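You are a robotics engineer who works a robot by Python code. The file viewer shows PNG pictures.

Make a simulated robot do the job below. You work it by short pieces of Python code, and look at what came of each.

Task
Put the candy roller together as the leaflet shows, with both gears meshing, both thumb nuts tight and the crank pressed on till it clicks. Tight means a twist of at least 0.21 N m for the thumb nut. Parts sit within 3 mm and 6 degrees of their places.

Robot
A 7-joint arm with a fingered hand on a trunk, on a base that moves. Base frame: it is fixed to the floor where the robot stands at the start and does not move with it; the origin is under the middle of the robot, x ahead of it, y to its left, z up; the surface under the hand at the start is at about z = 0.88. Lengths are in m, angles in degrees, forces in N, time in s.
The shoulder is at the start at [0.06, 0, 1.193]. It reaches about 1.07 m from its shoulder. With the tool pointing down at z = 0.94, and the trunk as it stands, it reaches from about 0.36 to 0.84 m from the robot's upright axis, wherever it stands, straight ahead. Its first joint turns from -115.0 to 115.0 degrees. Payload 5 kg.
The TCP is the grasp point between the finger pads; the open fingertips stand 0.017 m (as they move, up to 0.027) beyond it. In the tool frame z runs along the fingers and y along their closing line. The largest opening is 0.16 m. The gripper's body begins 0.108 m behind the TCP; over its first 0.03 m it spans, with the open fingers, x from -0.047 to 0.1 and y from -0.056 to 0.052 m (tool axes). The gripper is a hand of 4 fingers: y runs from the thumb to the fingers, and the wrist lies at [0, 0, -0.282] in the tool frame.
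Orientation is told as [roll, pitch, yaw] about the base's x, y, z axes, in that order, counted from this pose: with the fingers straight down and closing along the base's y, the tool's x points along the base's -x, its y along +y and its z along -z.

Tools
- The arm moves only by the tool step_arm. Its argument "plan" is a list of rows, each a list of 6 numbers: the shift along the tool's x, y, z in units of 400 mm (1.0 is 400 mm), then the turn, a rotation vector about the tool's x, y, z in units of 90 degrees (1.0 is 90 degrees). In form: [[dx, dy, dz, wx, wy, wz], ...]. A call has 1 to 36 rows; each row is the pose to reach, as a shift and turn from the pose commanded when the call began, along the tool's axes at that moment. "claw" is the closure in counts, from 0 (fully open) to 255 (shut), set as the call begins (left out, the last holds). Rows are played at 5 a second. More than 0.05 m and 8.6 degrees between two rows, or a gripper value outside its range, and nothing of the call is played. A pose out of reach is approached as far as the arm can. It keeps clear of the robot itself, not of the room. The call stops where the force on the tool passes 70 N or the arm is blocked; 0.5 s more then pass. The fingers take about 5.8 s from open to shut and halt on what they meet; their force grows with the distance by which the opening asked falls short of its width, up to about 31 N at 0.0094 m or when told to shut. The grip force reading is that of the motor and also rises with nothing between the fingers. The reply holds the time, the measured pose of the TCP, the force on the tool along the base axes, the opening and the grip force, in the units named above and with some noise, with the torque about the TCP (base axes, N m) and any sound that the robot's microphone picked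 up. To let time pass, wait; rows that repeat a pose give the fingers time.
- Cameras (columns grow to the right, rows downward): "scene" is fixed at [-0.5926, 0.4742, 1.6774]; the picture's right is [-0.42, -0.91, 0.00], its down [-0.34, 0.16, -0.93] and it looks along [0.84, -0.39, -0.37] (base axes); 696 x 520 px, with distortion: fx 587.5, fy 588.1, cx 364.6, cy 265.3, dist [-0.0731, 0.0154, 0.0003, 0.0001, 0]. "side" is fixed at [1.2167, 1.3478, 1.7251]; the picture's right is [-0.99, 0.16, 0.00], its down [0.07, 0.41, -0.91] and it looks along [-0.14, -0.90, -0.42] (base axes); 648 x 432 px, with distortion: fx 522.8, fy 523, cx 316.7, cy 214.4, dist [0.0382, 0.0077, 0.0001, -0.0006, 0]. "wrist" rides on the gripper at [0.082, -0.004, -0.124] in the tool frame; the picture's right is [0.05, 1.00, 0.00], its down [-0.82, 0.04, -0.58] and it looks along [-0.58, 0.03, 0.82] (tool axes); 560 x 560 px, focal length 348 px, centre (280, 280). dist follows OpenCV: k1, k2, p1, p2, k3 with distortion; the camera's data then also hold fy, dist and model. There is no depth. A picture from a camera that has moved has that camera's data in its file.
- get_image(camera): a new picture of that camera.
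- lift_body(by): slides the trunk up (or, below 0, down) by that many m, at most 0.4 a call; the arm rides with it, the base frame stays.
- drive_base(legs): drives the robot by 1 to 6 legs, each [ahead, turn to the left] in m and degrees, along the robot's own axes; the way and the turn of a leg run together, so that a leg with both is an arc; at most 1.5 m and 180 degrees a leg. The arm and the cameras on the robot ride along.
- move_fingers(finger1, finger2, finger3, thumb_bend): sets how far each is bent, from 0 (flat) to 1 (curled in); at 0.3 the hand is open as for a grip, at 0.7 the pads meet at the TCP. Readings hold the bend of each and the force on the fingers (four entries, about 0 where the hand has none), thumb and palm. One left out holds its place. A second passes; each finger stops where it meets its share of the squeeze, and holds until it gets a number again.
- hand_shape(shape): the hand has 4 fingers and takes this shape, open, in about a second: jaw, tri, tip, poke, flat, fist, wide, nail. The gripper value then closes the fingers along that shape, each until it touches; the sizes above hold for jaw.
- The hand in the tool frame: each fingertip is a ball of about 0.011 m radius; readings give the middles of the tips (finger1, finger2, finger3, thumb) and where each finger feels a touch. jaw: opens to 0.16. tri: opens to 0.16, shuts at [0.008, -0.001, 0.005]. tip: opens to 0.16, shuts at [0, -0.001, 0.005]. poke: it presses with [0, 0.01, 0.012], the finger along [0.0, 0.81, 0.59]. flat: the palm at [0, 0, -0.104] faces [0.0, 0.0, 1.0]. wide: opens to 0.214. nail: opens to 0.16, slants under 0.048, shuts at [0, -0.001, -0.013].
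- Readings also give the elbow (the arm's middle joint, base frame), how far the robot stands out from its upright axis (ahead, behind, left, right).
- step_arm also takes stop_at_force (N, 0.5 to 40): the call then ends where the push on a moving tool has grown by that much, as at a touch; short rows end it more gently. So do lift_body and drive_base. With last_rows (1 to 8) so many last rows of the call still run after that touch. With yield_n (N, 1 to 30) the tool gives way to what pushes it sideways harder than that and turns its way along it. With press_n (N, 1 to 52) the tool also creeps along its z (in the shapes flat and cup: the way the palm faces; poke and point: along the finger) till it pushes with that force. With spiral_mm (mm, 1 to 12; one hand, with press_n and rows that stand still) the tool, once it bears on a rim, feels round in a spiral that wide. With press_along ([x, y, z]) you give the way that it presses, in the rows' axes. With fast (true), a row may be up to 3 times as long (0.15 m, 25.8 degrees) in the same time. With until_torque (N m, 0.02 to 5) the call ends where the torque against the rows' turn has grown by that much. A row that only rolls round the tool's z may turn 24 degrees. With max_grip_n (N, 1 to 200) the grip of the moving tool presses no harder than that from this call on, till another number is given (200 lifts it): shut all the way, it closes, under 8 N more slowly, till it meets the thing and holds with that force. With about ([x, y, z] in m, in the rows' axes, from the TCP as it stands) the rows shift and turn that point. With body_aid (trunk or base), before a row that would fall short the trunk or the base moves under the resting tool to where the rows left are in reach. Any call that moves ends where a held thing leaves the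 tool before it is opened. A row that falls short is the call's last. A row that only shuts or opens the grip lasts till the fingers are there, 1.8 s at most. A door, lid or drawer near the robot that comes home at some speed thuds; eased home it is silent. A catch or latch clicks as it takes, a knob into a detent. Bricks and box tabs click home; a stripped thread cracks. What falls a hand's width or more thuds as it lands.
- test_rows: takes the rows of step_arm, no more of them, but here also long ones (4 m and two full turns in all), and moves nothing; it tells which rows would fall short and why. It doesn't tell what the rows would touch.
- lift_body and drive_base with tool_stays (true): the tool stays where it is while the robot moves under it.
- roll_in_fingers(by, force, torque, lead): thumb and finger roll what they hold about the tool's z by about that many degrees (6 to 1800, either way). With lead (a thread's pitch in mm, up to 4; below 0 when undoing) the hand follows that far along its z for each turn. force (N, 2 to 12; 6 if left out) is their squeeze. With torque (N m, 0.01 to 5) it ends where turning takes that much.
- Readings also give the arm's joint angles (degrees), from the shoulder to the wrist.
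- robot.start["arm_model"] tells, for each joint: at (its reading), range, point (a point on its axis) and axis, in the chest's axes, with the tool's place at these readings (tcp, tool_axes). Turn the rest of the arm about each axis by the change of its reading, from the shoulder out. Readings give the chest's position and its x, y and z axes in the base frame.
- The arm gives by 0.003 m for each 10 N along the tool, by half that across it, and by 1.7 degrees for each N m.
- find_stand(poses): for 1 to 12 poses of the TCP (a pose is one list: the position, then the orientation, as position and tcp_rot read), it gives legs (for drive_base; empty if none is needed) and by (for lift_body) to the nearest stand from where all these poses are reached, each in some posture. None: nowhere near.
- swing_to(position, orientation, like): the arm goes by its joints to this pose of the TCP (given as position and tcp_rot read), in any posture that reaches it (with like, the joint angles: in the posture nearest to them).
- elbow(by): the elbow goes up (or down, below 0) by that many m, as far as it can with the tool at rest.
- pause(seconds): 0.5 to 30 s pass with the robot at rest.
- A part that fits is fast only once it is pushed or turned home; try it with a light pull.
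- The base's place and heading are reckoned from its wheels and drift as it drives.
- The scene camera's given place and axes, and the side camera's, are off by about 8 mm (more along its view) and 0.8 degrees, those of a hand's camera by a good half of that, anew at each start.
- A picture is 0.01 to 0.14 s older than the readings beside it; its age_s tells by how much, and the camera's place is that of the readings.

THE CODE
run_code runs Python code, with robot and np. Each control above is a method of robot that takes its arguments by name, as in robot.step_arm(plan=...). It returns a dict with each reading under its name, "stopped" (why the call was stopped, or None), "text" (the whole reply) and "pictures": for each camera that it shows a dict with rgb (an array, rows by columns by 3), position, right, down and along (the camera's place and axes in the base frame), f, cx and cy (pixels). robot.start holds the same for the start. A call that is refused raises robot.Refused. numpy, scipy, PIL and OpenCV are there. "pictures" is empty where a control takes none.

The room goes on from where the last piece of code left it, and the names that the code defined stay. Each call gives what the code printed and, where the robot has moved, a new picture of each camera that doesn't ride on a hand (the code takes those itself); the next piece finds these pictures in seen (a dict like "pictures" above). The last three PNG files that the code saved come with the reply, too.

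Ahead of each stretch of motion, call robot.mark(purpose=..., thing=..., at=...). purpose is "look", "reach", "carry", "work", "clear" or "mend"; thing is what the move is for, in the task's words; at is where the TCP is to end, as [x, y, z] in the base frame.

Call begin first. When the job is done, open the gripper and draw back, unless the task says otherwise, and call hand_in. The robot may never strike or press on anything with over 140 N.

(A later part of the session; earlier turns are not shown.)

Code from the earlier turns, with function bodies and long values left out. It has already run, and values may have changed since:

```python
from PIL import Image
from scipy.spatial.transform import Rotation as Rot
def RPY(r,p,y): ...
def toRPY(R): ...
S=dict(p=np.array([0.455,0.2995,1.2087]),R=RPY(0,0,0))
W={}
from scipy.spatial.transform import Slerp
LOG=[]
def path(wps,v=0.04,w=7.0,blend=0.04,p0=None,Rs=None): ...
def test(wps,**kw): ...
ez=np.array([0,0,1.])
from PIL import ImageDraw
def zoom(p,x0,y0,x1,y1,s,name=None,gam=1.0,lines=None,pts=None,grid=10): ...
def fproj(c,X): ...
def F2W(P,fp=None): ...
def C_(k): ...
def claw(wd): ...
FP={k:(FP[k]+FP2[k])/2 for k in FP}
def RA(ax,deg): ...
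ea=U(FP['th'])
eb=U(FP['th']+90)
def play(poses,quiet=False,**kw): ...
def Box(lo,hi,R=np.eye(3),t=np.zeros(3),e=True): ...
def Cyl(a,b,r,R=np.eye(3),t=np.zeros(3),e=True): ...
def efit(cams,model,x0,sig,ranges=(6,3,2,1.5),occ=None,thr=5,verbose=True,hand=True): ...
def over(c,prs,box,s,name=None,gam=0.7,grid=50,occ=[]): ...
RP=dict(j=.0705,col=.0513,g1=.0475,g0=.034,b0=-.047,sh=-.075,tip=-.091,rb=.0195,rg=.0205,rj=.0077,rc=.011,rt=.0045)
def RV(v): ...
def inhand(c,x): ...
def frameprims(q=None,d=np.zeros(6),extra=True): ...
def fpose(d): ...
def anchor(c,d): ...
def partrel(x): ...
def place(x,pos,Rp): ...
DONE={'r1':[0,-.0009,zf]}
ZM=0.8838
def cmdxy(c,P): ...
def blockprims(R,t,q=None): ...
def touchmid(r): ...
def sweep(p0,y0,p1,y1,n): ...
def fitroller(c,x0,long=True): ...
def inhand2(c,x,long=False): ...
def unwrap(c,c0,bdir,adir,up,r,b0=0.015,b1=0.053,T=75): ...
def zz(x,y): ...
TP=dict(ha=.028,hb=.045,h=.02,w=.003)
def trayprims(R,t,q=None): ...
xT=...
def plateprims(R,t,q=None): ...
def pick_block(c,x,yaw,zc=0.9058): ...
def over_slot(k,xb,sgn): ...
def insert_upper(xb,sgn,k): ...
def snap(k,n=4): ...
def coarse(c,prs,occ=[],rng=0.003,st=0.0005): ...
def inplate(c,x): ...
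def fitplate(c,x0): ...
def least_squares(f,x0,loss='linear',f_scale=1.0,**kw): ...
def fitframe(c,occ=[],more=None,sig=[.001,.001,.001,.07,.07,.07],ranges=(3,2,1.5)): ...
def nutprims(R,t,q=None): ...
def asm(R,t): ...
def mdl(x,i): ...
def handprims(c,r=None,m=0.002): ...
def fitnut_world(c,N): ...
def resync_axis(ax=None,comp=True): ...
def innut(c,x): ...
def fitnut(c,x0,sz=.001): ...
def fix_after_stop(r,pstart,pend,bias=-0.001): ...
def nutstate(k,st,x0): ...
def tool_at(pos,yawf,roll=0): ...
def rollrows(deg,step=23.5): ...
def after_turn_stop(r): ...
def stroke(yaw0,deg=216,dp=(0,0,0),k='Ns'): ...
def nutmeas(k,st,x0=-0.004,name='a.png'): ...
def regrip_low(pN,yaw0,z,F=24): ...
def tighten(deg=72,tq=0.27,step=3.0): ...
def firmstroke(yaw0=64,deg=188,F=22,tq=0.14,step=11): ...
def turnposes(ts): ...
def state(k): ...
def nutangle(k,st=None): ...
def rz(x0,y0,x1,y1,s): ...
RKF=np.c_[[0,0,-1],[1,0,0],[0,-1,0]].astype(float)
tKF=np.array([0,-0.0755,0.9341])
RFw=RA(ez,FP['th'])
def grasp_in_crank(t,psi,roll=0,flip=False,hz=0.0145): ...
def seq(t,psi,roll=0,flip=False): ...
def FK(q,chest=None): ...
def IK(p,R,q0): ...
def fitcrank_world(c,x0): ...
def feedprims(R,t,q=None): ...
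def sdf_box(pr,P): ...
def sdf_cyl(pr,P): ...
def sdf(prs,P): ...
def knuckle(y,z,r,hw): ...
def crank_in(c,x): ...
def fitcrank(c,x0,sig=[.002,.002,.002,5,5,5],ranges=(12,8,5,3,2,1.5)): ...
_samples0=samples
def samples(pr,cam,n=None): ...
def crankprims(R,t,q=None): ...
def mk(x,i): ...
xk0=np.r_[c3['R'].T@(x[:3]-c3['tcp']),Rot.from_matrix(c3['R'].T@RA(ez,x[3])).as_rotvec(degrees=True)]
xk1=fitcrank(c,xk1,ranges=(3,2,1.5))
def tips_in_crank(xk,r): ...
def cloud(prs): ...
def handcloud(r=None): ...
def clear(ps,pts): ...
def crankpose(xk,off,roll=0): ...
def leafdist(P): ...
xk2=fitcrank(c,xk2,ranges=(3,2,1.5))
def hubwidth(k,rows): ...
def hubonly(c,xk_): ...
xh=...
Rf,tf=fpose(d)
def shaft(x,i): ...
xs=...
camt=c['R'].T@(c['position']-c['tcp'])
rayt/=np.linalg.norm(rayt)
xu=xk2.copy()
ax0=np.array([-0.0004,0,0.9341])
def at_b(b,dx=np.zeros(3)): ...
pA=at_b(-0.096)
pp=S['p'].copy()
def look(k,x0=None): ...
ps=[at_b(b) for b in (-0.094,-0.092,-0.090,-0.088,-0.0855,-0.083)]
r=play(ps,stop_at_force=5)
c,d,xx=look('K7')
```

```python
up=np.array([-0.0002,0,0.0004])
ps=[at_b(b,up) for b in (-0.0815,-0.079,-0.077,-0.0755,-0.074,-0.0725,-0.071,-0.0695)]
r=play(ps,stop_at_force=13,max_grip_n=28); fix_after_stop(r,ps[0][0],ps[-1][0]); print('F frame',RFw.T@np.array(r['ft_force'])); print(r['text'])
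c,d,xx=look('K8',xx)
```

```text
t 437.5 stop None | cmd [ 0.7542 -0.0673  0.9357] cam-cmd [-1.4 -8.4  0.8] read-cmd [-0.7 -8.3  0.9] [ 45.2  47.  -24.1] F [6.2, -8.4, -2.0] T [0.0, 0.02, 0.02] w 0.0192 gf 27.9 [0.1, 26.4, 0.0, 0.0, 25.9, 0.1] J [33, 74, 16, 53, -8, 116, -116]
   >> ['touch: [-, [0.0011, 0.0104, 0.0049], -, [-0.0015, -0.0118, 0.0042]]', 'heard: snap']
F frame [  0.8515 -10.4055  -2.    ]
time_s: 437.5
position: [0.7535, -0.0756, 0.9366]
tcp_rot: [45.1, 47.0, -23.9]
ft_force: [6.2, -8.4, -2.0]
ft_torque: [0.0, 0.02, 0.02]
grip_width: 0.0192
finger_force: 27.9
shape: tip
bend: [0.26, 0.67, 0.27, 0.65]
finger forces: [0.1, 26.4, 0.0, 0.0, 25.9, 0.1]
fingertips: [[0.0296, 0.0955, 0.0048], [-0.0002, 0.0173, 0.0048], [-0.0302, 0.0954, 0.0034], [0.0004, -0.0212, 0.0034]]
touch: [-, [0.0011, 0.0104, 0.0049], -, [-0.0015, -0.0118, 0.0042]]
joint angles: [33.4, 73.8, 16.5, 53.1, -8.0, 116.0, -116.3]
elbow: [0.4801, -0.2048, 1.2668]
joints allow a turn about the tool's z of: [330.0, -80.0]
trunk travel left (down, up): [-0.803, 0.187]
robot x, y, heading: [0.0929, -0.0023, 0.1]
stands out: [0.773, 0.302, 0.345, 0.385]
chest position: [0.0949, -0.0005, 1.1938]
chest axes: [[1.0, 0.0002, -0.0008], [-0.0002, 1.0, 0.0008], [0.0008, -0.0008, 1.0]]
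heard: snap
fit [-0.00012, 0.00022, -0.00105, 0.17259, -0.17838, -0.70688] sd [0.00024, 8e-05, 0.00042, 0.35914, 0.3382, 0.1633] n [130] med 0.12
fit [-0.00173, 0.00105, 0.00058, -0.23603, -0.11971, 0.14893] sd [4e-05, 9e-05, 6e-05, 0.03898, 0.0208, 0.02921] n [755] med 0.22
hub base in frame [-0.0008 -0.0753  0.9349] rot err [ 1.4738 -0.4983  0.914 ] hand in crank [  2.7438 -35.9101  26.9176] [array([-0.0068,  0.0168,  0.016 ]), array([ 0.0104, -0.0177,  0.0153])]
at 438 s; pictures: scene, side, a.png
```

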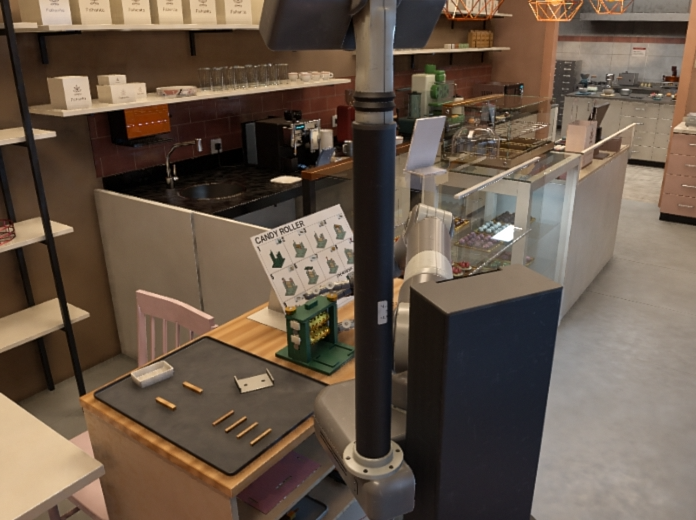

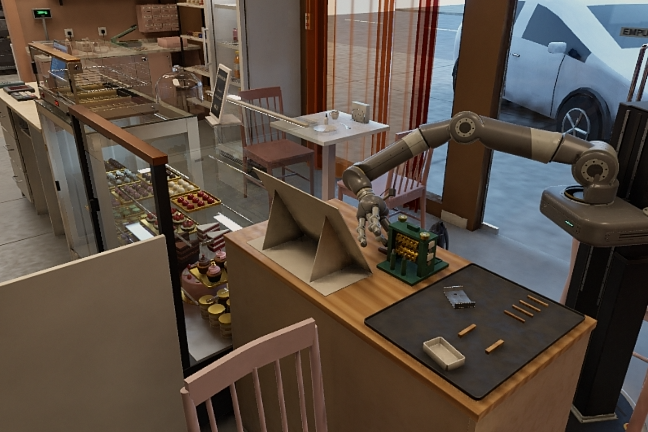

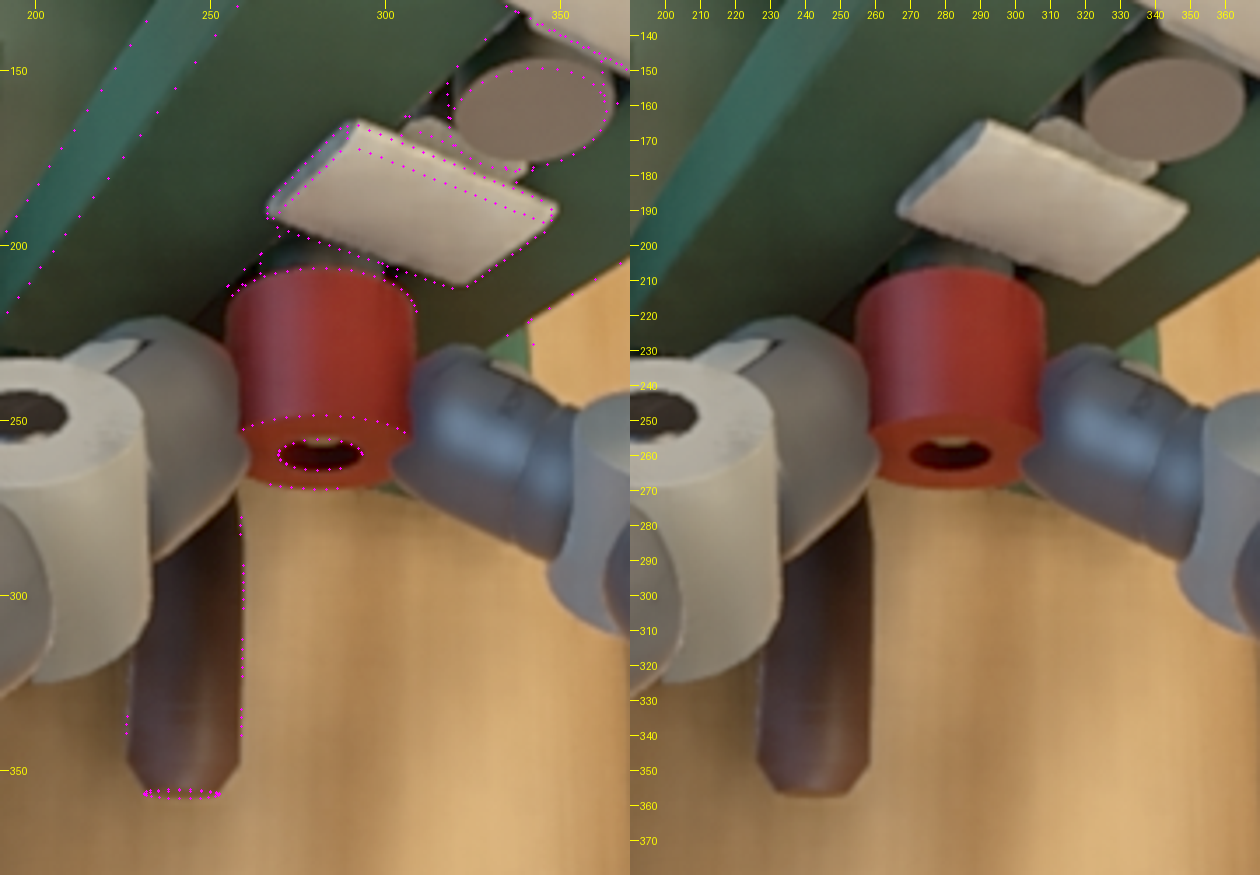

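```python
pp=S['p'].copy()+[0,0,-0.0006]; RR=S['R'].copy()
r=play([(pp-s*eb,RR) for s in (.003,.006,.008,.0095,.0095)]); print('F frame',RFw.T@np.array(r['ft_force']))
c,d,xx=look('K9',xx)
```

```text
t 438.6 stop None | cmd [ 0.7592 -0.0754  0.9351] cam-cmd [-4.2 -0.6  1. ] read-cmd [-3.6 -1.   1.2] [ 45.2  47.3 -23.7] F [-6.1, 4.0, 0.7] T [-0.01, 0.0, 0.0] w 0.0192 gf 27.8 [0.1, 23.8, 0.0, 0.1, 26.8, 0.0] J [33, 75, 17, 51, -9, 118, -117]
   >> ['touch: [-, [-0.0003, 0.0099, 0.004], -, [-0.0009, -0.0122, 0.0035]]']
F frame [-3.082   6.6115  0.7   ]
fit [0.00058, -0.00024, 0.00097, 0.10831, -0.27526, -0.07911] sd [0.00023, 8e-05, 0.0004, 0.36326, 0.33436, 0.1583] n [116] med 0.09
fit [-0.00134, 0.00118, 0.0002, -0.30505, -0.11007, 0.33985] sd [4e-05, 8e-05, 6e-05, 0.03469, 0.01961, 0.02847] n [777] med 0.2
hub base in frame [-0.0001 -0.0756  0.9348] rot err [ 1.4774 -0.3932  1.0609] hand in crank [  2.8992 -35.6312  26.8369] [array([-0.0068,  0.0161,  0.0168]), array([ 0.0103, -0.0176,  0.0164])]
at 439 s; pictures: scene, side, a.png
```

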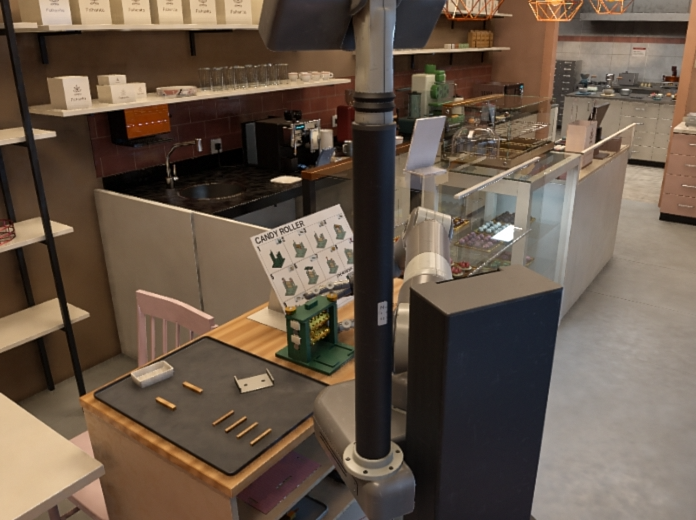

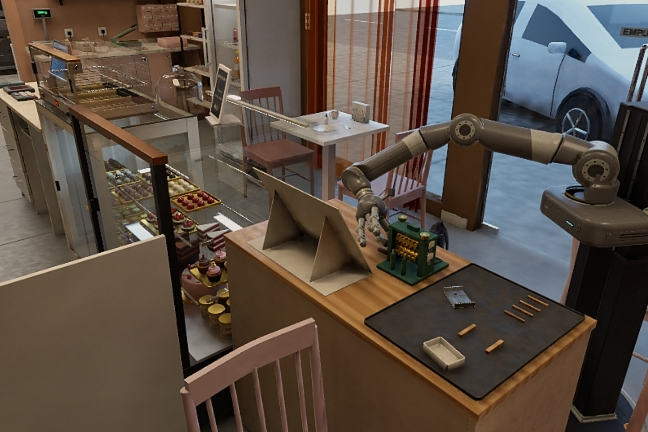

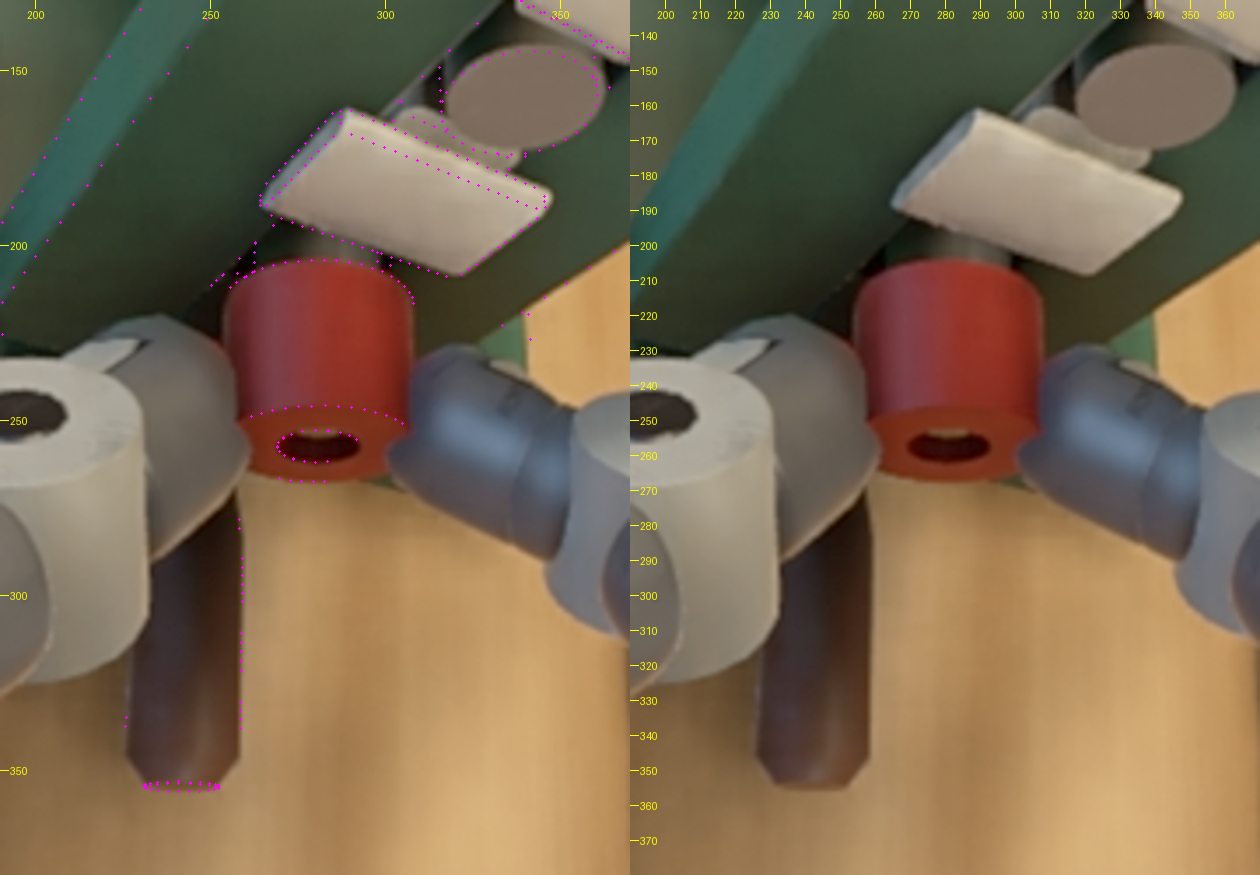

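```python
print(TP,xT)
tr0=np.array([0.7623,0.4155,0.895]); good=[]
for k in W:
    try: c_=C_(k)
    except Exception: continue
    dd=(tr0-c_['position'])@c_['along']
    if dd<0.05: continue
    q=fproj(c_,tr0)[0]
    if 15<q[0]<545 and 15<q[1]<470: good.append((round(float(dd),3),k,q.round(0).tolist()))
good.sort(); print(good)
tiles=[]
for dd,k,q in good[:9]:
    c_=C_(k); h=min(int(0.065*348/dd),200); x0=int(np.clip(q[0]-h,0,560-2*h)); y0=int(np.clip(q[1]-h,0,560-2*h))
    im=Image.fromarray(over(c_,trayprims(RA(ez,19),np.array([0.7623,0.4155,ZM])),(x0,y0,x0+2*h,y0+2*h),500/(2*h),gam=.9,grid=20)).resize((500,500)); ImageDraw.Draw(im).text((450,480),k,fill=(0,255,255)); tiles.append(np.array(im))
Image.fromarray(np.vstack([np.hstack(tiles[i:i+3]) for i in range(0,9,3)])).save('a.png')
```

```text
{'ha': 0.028, 'hb': 0.045, 'h': 0.02, 'w': 0.003} [ 0.7623  0.4155 19.0126  0.0305  0.0458  0.0157  0.     -0.0004 -0.0001  0.      0.0004  0.0002]
[(0.159, 'tmp', [80.0, 256.0]), (0.174, 'G1', [28.0, 138.0]), (0.196, 'C1', [119.0, 214.0]), (0.204, 'N2a', [536.0, 227.0]), (0.228, 'N2c', [417.0, 415.0]), (0.231, 'N2b', [413.0, 410.0]), (0.241, 'N2d', [408.0, 395.0]), (0.33, 'B1', [196.0, 436.0]), (0.337, 'K2', [185.0, 353.0]), (0.339, 'K3', [189.0, 353.0]), (0.346, 'K4', [188.0, 333.0]), (0.379, 'A4', [504.0, 435.0]), (0.379, 'A5', [504.0, 435.0]), (0.38, 'K1', [219.0, 320.0]), (0.398, 'r2h', [35.0, 446.0]), (0.398, 'r2i', [36.0, 445.0]), (0.411, 'B4', [490.0, 401.0]), (0.411, 'B5', [489.0, 401.0]), (0.422, 'G6', [51.0, 417.0]), (0.423, 'G5', [52.0, 416.0]), (0.428, 'A3', [477.0, 390.0]), (0.433, 'B3', [475.0, 387.0]), (0.445, 'G4', [60.0, 395.0]), (0.448, 'r2g', [63.0, 397.0]), (0.453, 'K8', [439.0, 22.0]), (0.454, 'K7', [439.0, 15.0]), (0.454, 'K9', [439.0, 23.0]), (0.469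, 'N2f', [342.0, 419.0]), (0.486, 'N2e', [339.0, 405.0]), (0.524, 'N1i', [172.0, 459.0]), (0.524, 'Ns', [172.0, 459.0]), (0.526, 'N1h', [171.0, 457.0]), (0.532, 's1', [348.0, 271.0]), (0.554, 'f1', [473.0, 344.0]), (0.586, 's0', [338.0, 317.0])]
at 439 s; pictures: a.png
```

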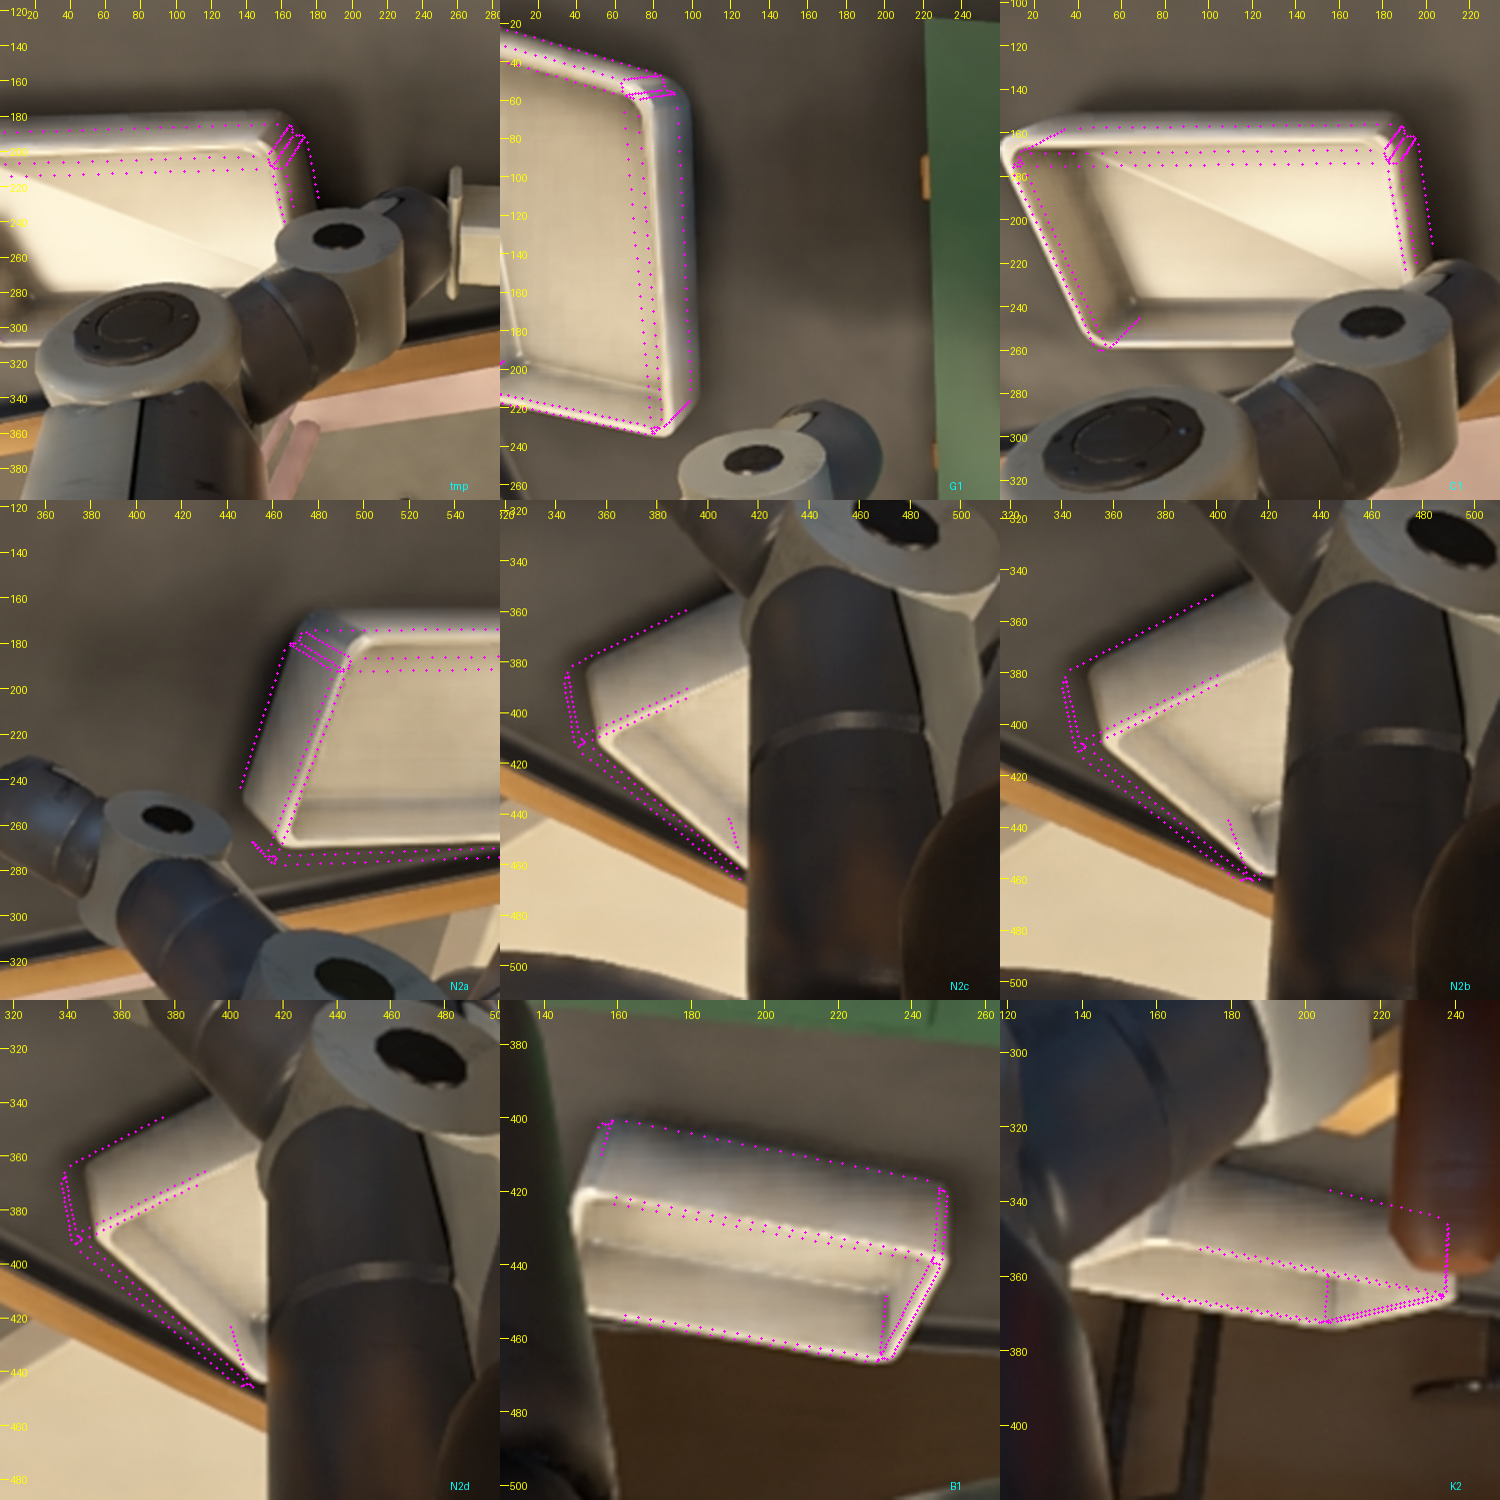

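```python
TP=dict(ha=.029,hb=.0455,h=.0205,w=.003)
def trayprims(R,t,q=None):
    q=q or TP; a,b,h,w=q['ha'],q['hb'],q['h'],q['w']; e=.006
    L=[Box([s*(a-w),-b+e,0],[s*a,b-e,h],R,t) for s in(1,-1)]+[Box([-a+e,s*(b-w),0],[a-e,s*b,h],R,t) for s in(1,-1)]
    for p_,ax in zip(L,(1,1,0,0)): p_['only']=ax
    return L+[Box([-a+w,-b+w,0],[a-w,b-w,.003],R,t,False)]+[Box([s*(a-e),u*(b-e),0],[s*(a-.001),u*(b-.001),h-.0005],R,t,False) for s in(1,-1) for u in(1,-1)]
def samples(pr,cam,n=None):
    P,T,N=_samples0(pr,cam,n)
    if pr.get('nocap'): m=2*N[0]; return P[:m],T[:m],N
    if 'only' in pr: k=pr['only']; i0=4*sum(N[:k]); return P[i0:i0+4*N[k]],T[i0:i0+4*N[k]],N
    return P,T,N
ks=['G1','C1','B1','tmp','N2a','N2b','N2d','K2','N2e']; cs=[C_(k) for k in ks]; keys=list(TP)
def mk(x,i):
    q=dict(zip(keys,x[6:10])); g=0 if i<4 else 3; return trayprims(RA(ez,x[g+2]),np.array([x[g],x[g+1],ZM])+x[10+3*i:13+3*i],q)
xt=efit(cs,mk,[0.761,0.415,19,0.757,0.4155,19]+[TP[k] for k in keys]+[0]*27,[.003,.003,2]*2+[.001,.001,.001,.0003]+[.0007]*27,ranges=(6,4,3,2,1.5),verbose=False)
print(xt[:6],dict(zip(keys,xt[6:10].round(4).tolist())),(xt[10:].reshape(-1,3)*1e3).round(1))
tiles=[]
for i,c_ in enumerate(cs):
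    dd=(tr0-c_['position'])@c_['along']; q=fproj(c_,tr0)[0]; h=int(0.065*348/dd); x0_=int(np.clip(q[0]-h,0,560-2*h)); y0_=int(np.clip(q[1]-h,0,560-2*h))
    tiles.append(np.array(Image.fromarray(over(c_,mk(xt,i),(x0_,y0_,x0_+2*h,y0_+2*h),450/(2*h))).resize((450,450))))
Image.fromarray(np.vstack([np.hstack(tiles[i:i+3]) for i in range(0,9,3)])).save('a.png')
```

```text
[ 0.7612  0.4143 19.1622  0.7571  0.4157 18.8364] {'ha': 0.0286, 'hb': 0.0457, 'h': 0.0195, 'w': 0.0} [[-0.9  0.5 -0.3]
 [ 1.  -0.8 -0.7]
 [-0.7  1.1  1. ]
 [ 0.6 -0.9  0.5]
 [-0.5  0.3 -0.3]
 [-1.7  0.1 -0.1]
 [-0.7  0.1  0.1]
 [ 2.2 -0.7  2.6]
 [ 0.8  0.2  1.7]]
at 439 s; pictures: a.png
```

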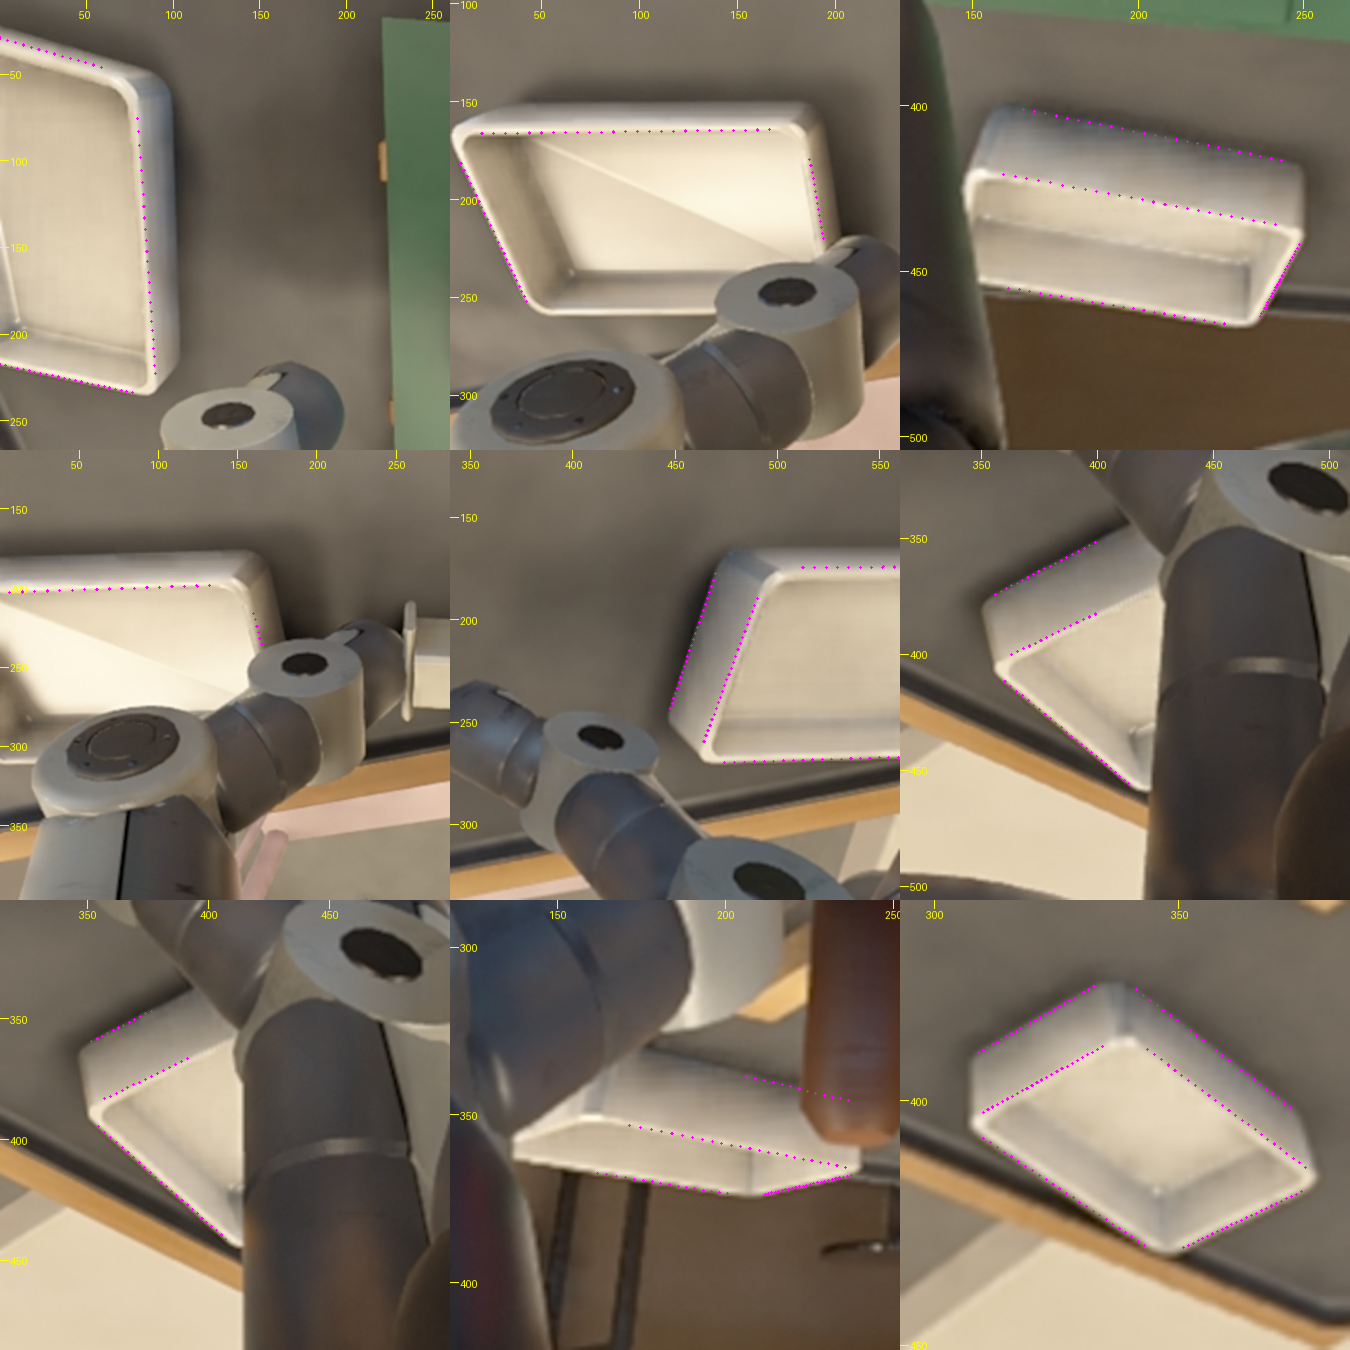

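```python
TP=dict(ha=.0288,hb=.0457,h=.020,w=.003); T0_=np.array([0.7565,0.4157,ZM]); Tyaw=18.9
pp=S['p'].copy(); RR=S['R'].copy()
robot.mark(purpose='clear',thing='crank',at=(pp-0.05*RR[:,2]).tolist())
pp=pp+0.0035*eb-0.0007*ea
r=play([(pp,RR),(pp,RR)],claw=claw(0.034))
c,d,xx=look('K10',xx)
FW=frameprims(FP)+asm(*fpose(np.zeros(6)))+crankprims(RFw@RKF,F2W(tKF))
Rgt=RPY(0,-15,0); pgt=np.array([0,0,0.0158])-Rgt@np.array([0,-0.001,0.005])
R1=RA(ez,Tyaw)@Rgt; P1=T0_+RA(ez,Tyaw)@pgt
sl=Slerp([0,1],Rot.from_matrix([RR,R1]))
wps=[(pp-0.04*RR[:,2]+[0,0,.01],RR),(F2W([-0.09,-0.10,1.06]),sl(0.22).as_matrix()),(F2W([-0.06,0.12,1.08]),sl(0.62).as_matrix()),(P1+[-0.015,-0.02,.085],R1),(P1-0.04*R1[:,2],R1)]
ps=path(wps,blend=0.025); print(len(ps),test(wps,blend=0.025))
ropen=dict(shape='tip',fingertips=[[.03,.124,-.015],[0,.062,.006],[-.03,.124,-.015],[0,-.064,.004]])
print(np.c_[clear(ps,handcloud()),clear(ps,handcloud(ropen))])
rg_=dict(shape='tip',fingertips=[[.03,.095,.005],[0,.054,.006],[-.03,.095,.005],[0,-.056,.004]])
tT=np.array([-0.0672,0,0.8937]); pl=[(F2W(tT+pgt+[0,0,h]),RFw@Rgt) for h in(.1,.05,.02,0)]
print(clear(pl,handcloud(rg_)[handcloud(rg_)[:,2]<-0.0]),clear(pl,handcloud(ropen)[handcloud(ropen)[:,2]<-0.0]))
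```

```text
t 439.5 stop None | cmd [ 0.7567 -0.0728  0.9351] cam-cmd [-1.7 -4.   1.8] read-cmd [-2.2 -5.   2.4] [ 45.1  47.1 -24.1] F [0.0, -0.2, -0.4] T [0.03, -0.03, 0.0] w 0.026 gf 0.1 [0.0, 0.0, 0.0, 0.0, 0.0, 0.0] J [33, 74, 17, 52, -9, 117, -116]
fit [-0.00026, 0.00134, 0.0007, -0.09518, 0.26306, -0.09518] sd [0.00023, 6e-05, 0.00039, 0.30661, 0.33759, 0.13856] n [157] med 0.09
fit [-0.00046, 0.00131, 0.00142, -0.32837, -0.06223, 0.15813] sd [4e-05, 8e-05, 6e-05, 0.03672, 0.01995, 0.02873] n [773] med 0.2
hub base in frame [-0.0001 -0.0756  0.9347] rot err [ 1.5165 -0.6134  1.014 ] hand in crank [  2.8821 -35.8892  26.7034] [array([-0.0084,  0.0196,  0.0166]), array([ 0.0127, -0.0233,  0.0165])]
22 every row is in reach
fingertips at the last pose, as now bent (base frame): [[0.693, 0.495, 0.928], [0.744, 0.433, 0.933], [0.748, 0.513, 0.944], [0.76, 0.384, 0.936]]
[[0.    0.033 0.032 0.02  0.013 0.026]
 [0.026 0.057 0.056 0.031 0.037 0.051]
 [0.021 0.086 0.095 0.019 0.065 0.09 ]
 [0.019 0.114 0.135 0.022 0.093 0.131]
 [0.034 0.139 0.168 0.034 0.118 0.166]
 [0.036 0.146 0.176 0.045 0.126 0.175]
 [0.049 0.15  0.187 0.05  0.13  0.188]
 [0.049 0.154 0.208 0.057 0.135 0.214]
 [0.049 0.158 0.236 0.065 0.142 0.242]
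 [0.05  0.163 0.268 0.059 0.148 0.264]
 [0.051 0.161 0.271 0.041 0.148 0.261]
 [0.055 0.152 0.258 0.024 0.141 0.244]
 [0.05  0.143 0.244 0.035 0.134 0.232]
 [0.054 0.135 0.234 0.042 0.127 0.225]
 [0.077 0.126 0.231 0.062 0.119 0.221]
 [0.105 0.117 0.234 0.089 0.112 0.222]
 [0.138 0.109 0.243 0.122 0.105 0.23 ]
 [0.174 0.1   0.258 0.159 0.098 0.244]
 [0.211 0.089 0.278 0.198 0.091 0.263]
 [0.231 0.065 0.296 0.228 0.071 0.281]
 [0.239 0.042 0.303 0.233 0.047 0.288]
 [0.242 0.032 0.305 0.232 0.037 0.29 ]]
[[0.016 0.121 0.204]
 [0.006 0.071 0.178]
 [0.006 0.041 0.162]
 [0.006 0.021 0.151]] [[0.021 0.121 0.204]
 [0.022 0.071 0.177]
 [0.014 0.041 0.162]
 [0.013 0.021 0.151]]
at 440 s; pictures: scene, side, a.png
```

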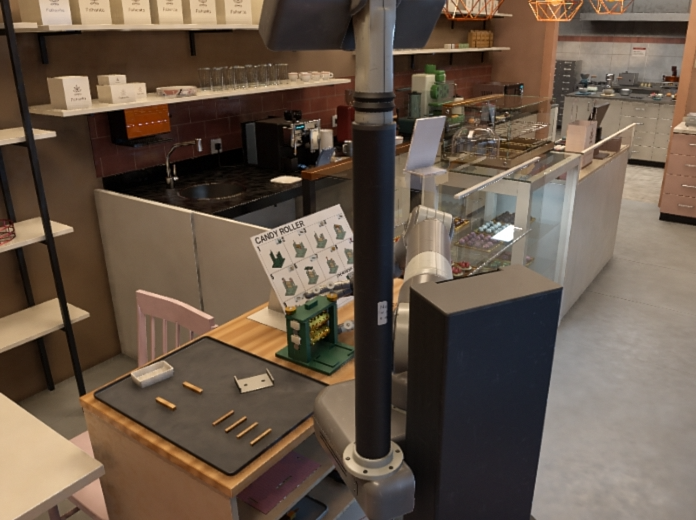

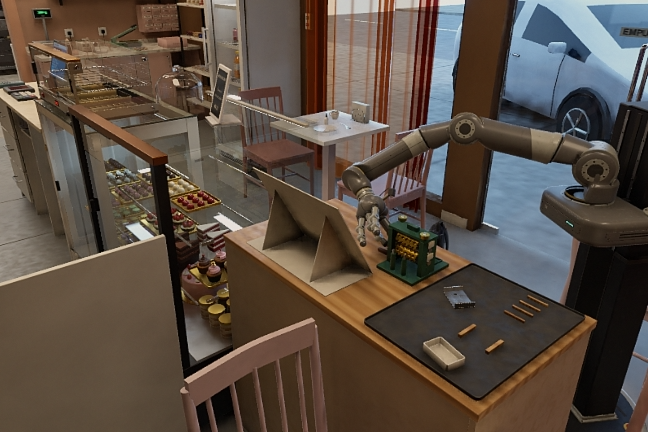

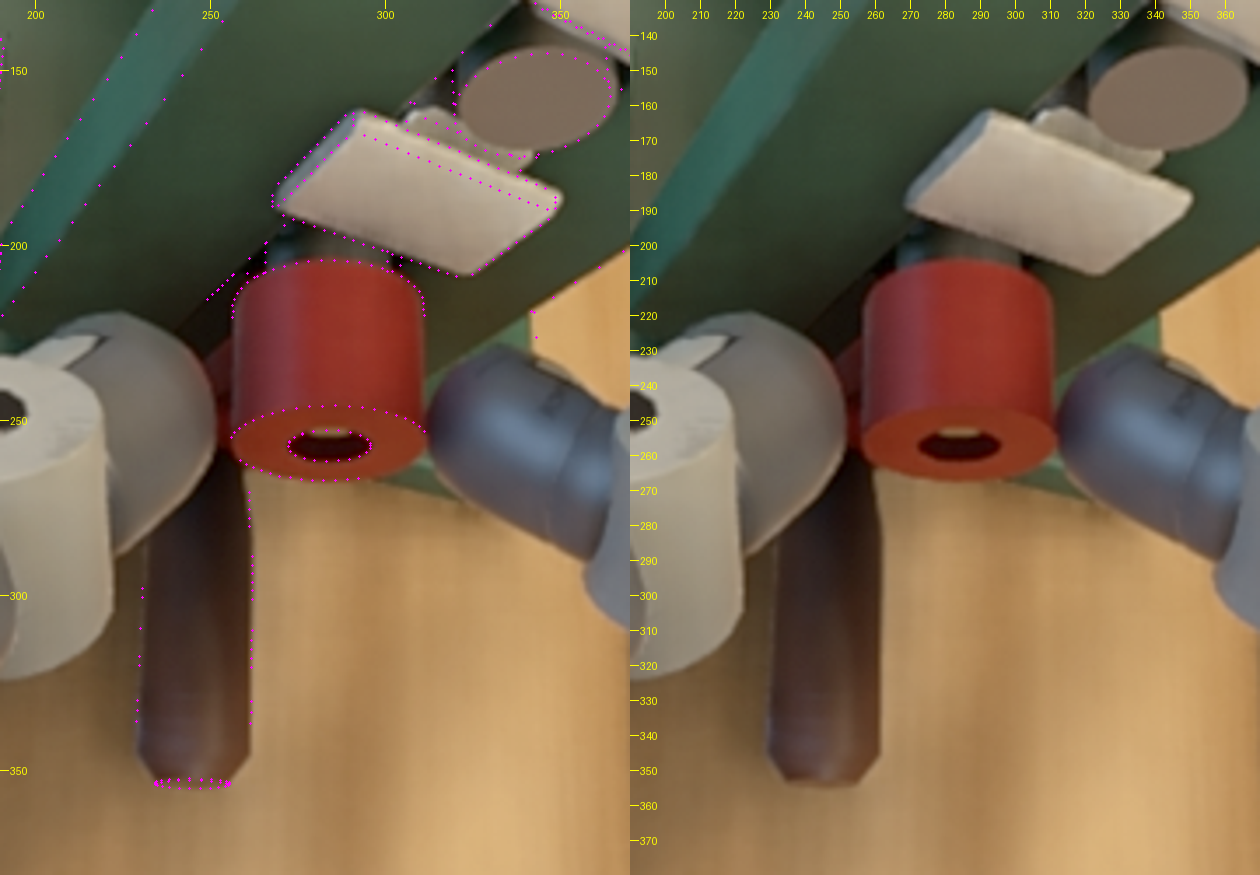

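```python
Rgt=RPY(0,-18,0); pgt=np.array([0,0,0.0162])-Rgt@np.array([0,-0.001,0.005])
R1=RA(ez,Tyaw)@Rgt; P1=T0_+RA(ez,Tyaw)@pgt
sl=Slerp([0,1],Rot.from_matrix([RR,R1]))
p_a=pp-0.004*RR[:,2]+0.001*RR[:,1]
wps=[(pp-0.045*RR[:,2]+[0,0,.01],RR),(F2W([-0.095,-0.11,1.06]),sl(0.22).as_matrix()),(F2W([-0.065,0.12,1.085]),sl(0.62).as_matrix()),(P1+[-0.02,-0.02,.085],R1),(P1-0.04*R1[:,2],R1)]
robot.mark(purpose='reach',thing='tray',at=P1.tolist())
r=play([(p_a,RR)]+path(wps,blend=0.025,p0=p_a),claw=claw(0.104))
c=snap('T1',6)
def fittray_world(c,x0): return efit([c],lambda x,i:trayprims(RA(ez,x[3]),x[:3]),x0,[.003,.003,.0005,2],ranges=(8,5,3,2,1.5))
x=fittray_world(c,np.r_[T0_,Tyaw]); print(r['fingertips'])
Image.fromarray(np.vstack([over(c,trayprims(RA(ez,x[3]),x[:3]),(140,130,430,290),4),zoom(c,140,130,430,290,4)])).save('a.png')
```

```text
t 444.8 stop None | cmd [0.743  0.4121 0.9428] cam-cmd [ 4.5 -1.4 -3.3] read-cmd [ 5.7 -2.4 -3.9] [ -0.4 -17.5  18. ] F [0.1, -0.2, -0.1] T [0.01, -0.04, 0.0] w 0.1037 gf 0.1 [0.0, 0.1, 0.1, 0.0, 0.0, 0.0] J [-29, 48, 12, 82, -37, 42, -64]
fit [0.75918, 0.41425, 0.88295, 18.65218] sd [0.0001, 6e-05, 0.00012, 0.12162] n [192] med 0.19
[[0.0301, 0.1226, -0.0118], [0.0004, 0.0623, 0.0076], [-0.0306, 0.1249, -0.0144], [-0.0001, -0.064, 0.004]]
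at 445 s; pictures: scene, side, a.png
```

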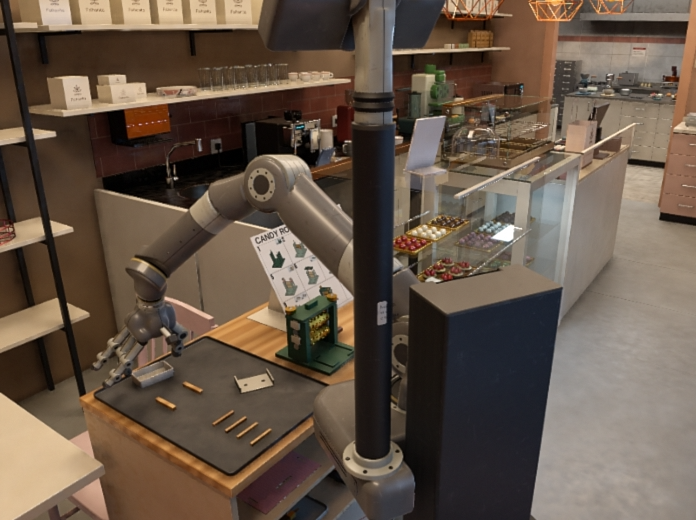

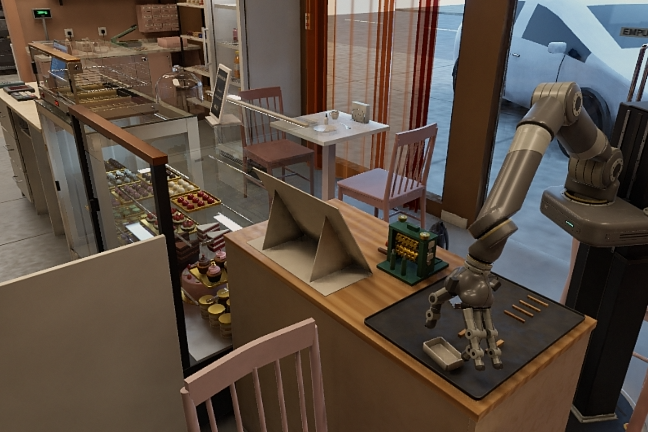

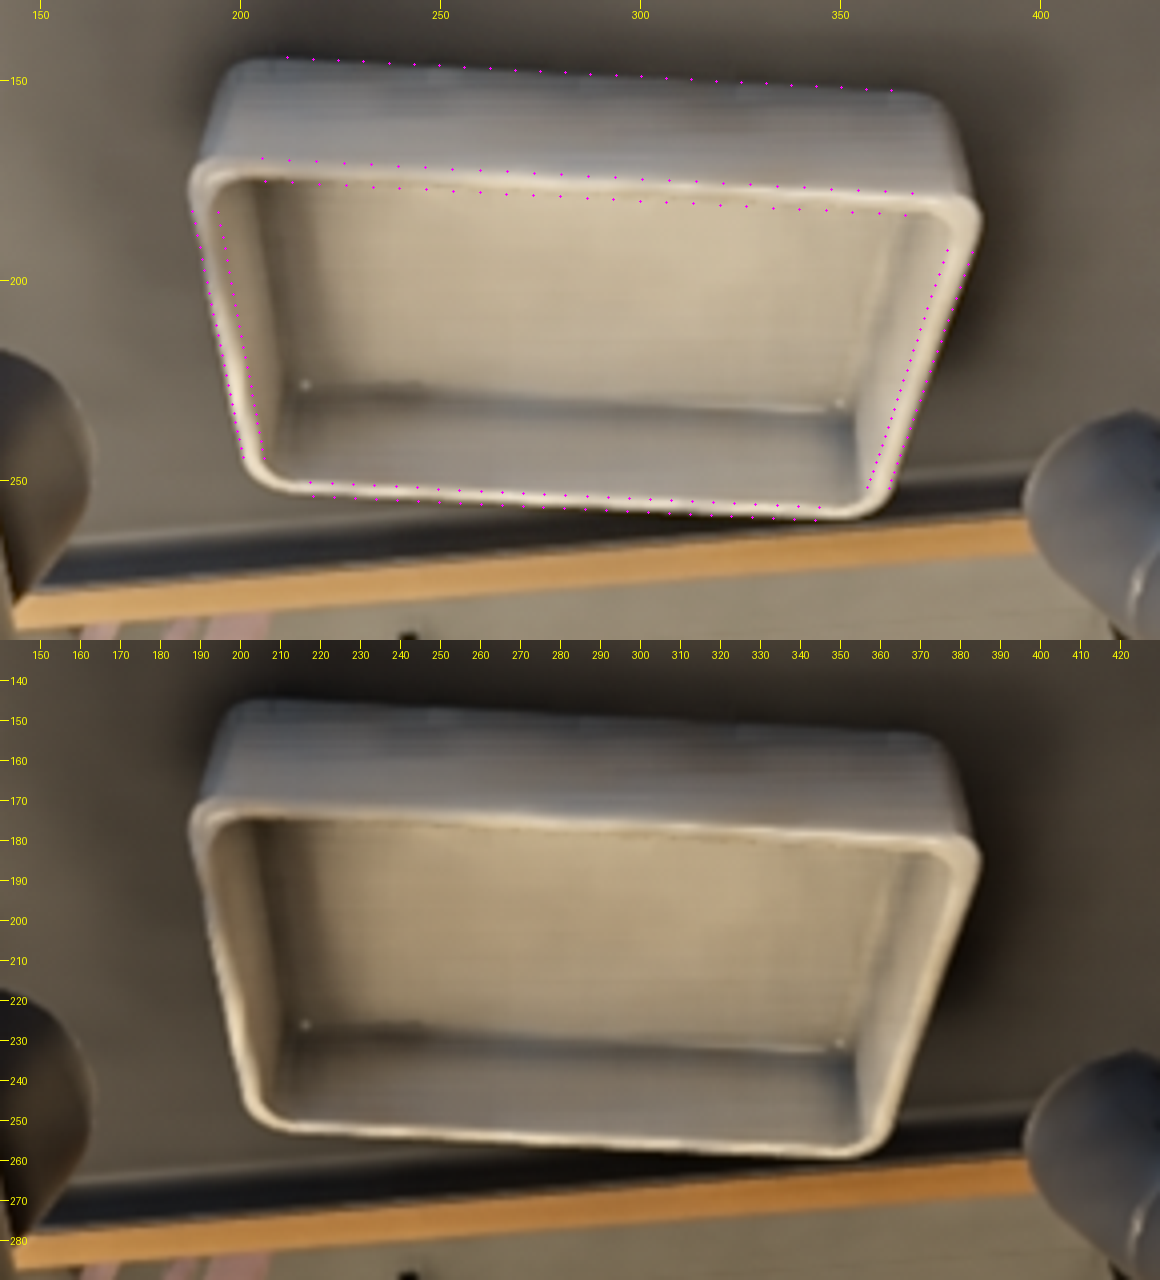

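```python
ent=[l for l in LOG if l[0]['time_s']>418 and np.linalg.norm(l[0]['ft_force'])<1.6]
rv=np.array([Rot.from_matrix(l[2]@l[4].T).as_rotvec(degrees=True) for l in ent]); print(rv.mean(0),rv.std(0))
S['R']=RV(rv.mean(0))@S['R']; S['p']=c['tcp'].copy()
xT1=x.copy(); Rgt=RPY(0.5,-18,0); pgt=np.array([0,0,0.0168])-Rgt@np.array([0,-0.001,0.005])
R1=RA(ez,x[3])@Rgt; P1=cmdxy(c,x[:3]+RA(ez,x[3])@pgt)
pp=S['p'].copy()
r=play([(pp+(P1-pp)*f,R1) for f in (.25,.6,.85,.96,1)],claw=claw(0.101))
c=snap('T2',6); x=fittray_world(c,x)
for i in(1,3): print(RA(ez,x[3]).T@(c['tcp']+c['R']@r['fingertips'][i]-x[:3]))
_=over(c,trayprims(RA(ez,x[3]),x[:3]),(120,140,450,330),3.5,'a.png')
```

```text
[-0.5899  0.29   -0.9434] [0.0776 0.1766 0.1654]
t 446.2 stop None | cmd [0.7574 0.4147 0.9045] cam-cmd [-0.8 -1.6  1.3] read-cmd [-0.9 -1.4 -0.6] [  0.6 -17.8  18.7] F [0.5, 0.0, 0.5] T [0.01, 0.01, 0.02] w 0.1007 gf 0.0 [0.1, 0.0, 0.0, 0.1, 0.0, 0.0] J [-28, 52, 13, 80, -36, 39, -64]
fit [0.7597, 0.41448, 0.88272, 18.78713] sd [9e-05, 6e-05, 9e-05, 0.11682] n [181] med 0.16
[-0.0011  0.0609  0.0164]
[-0.0019 -0.0634  0.0181]
at 446 s; pictures: scene, side, a.png
```

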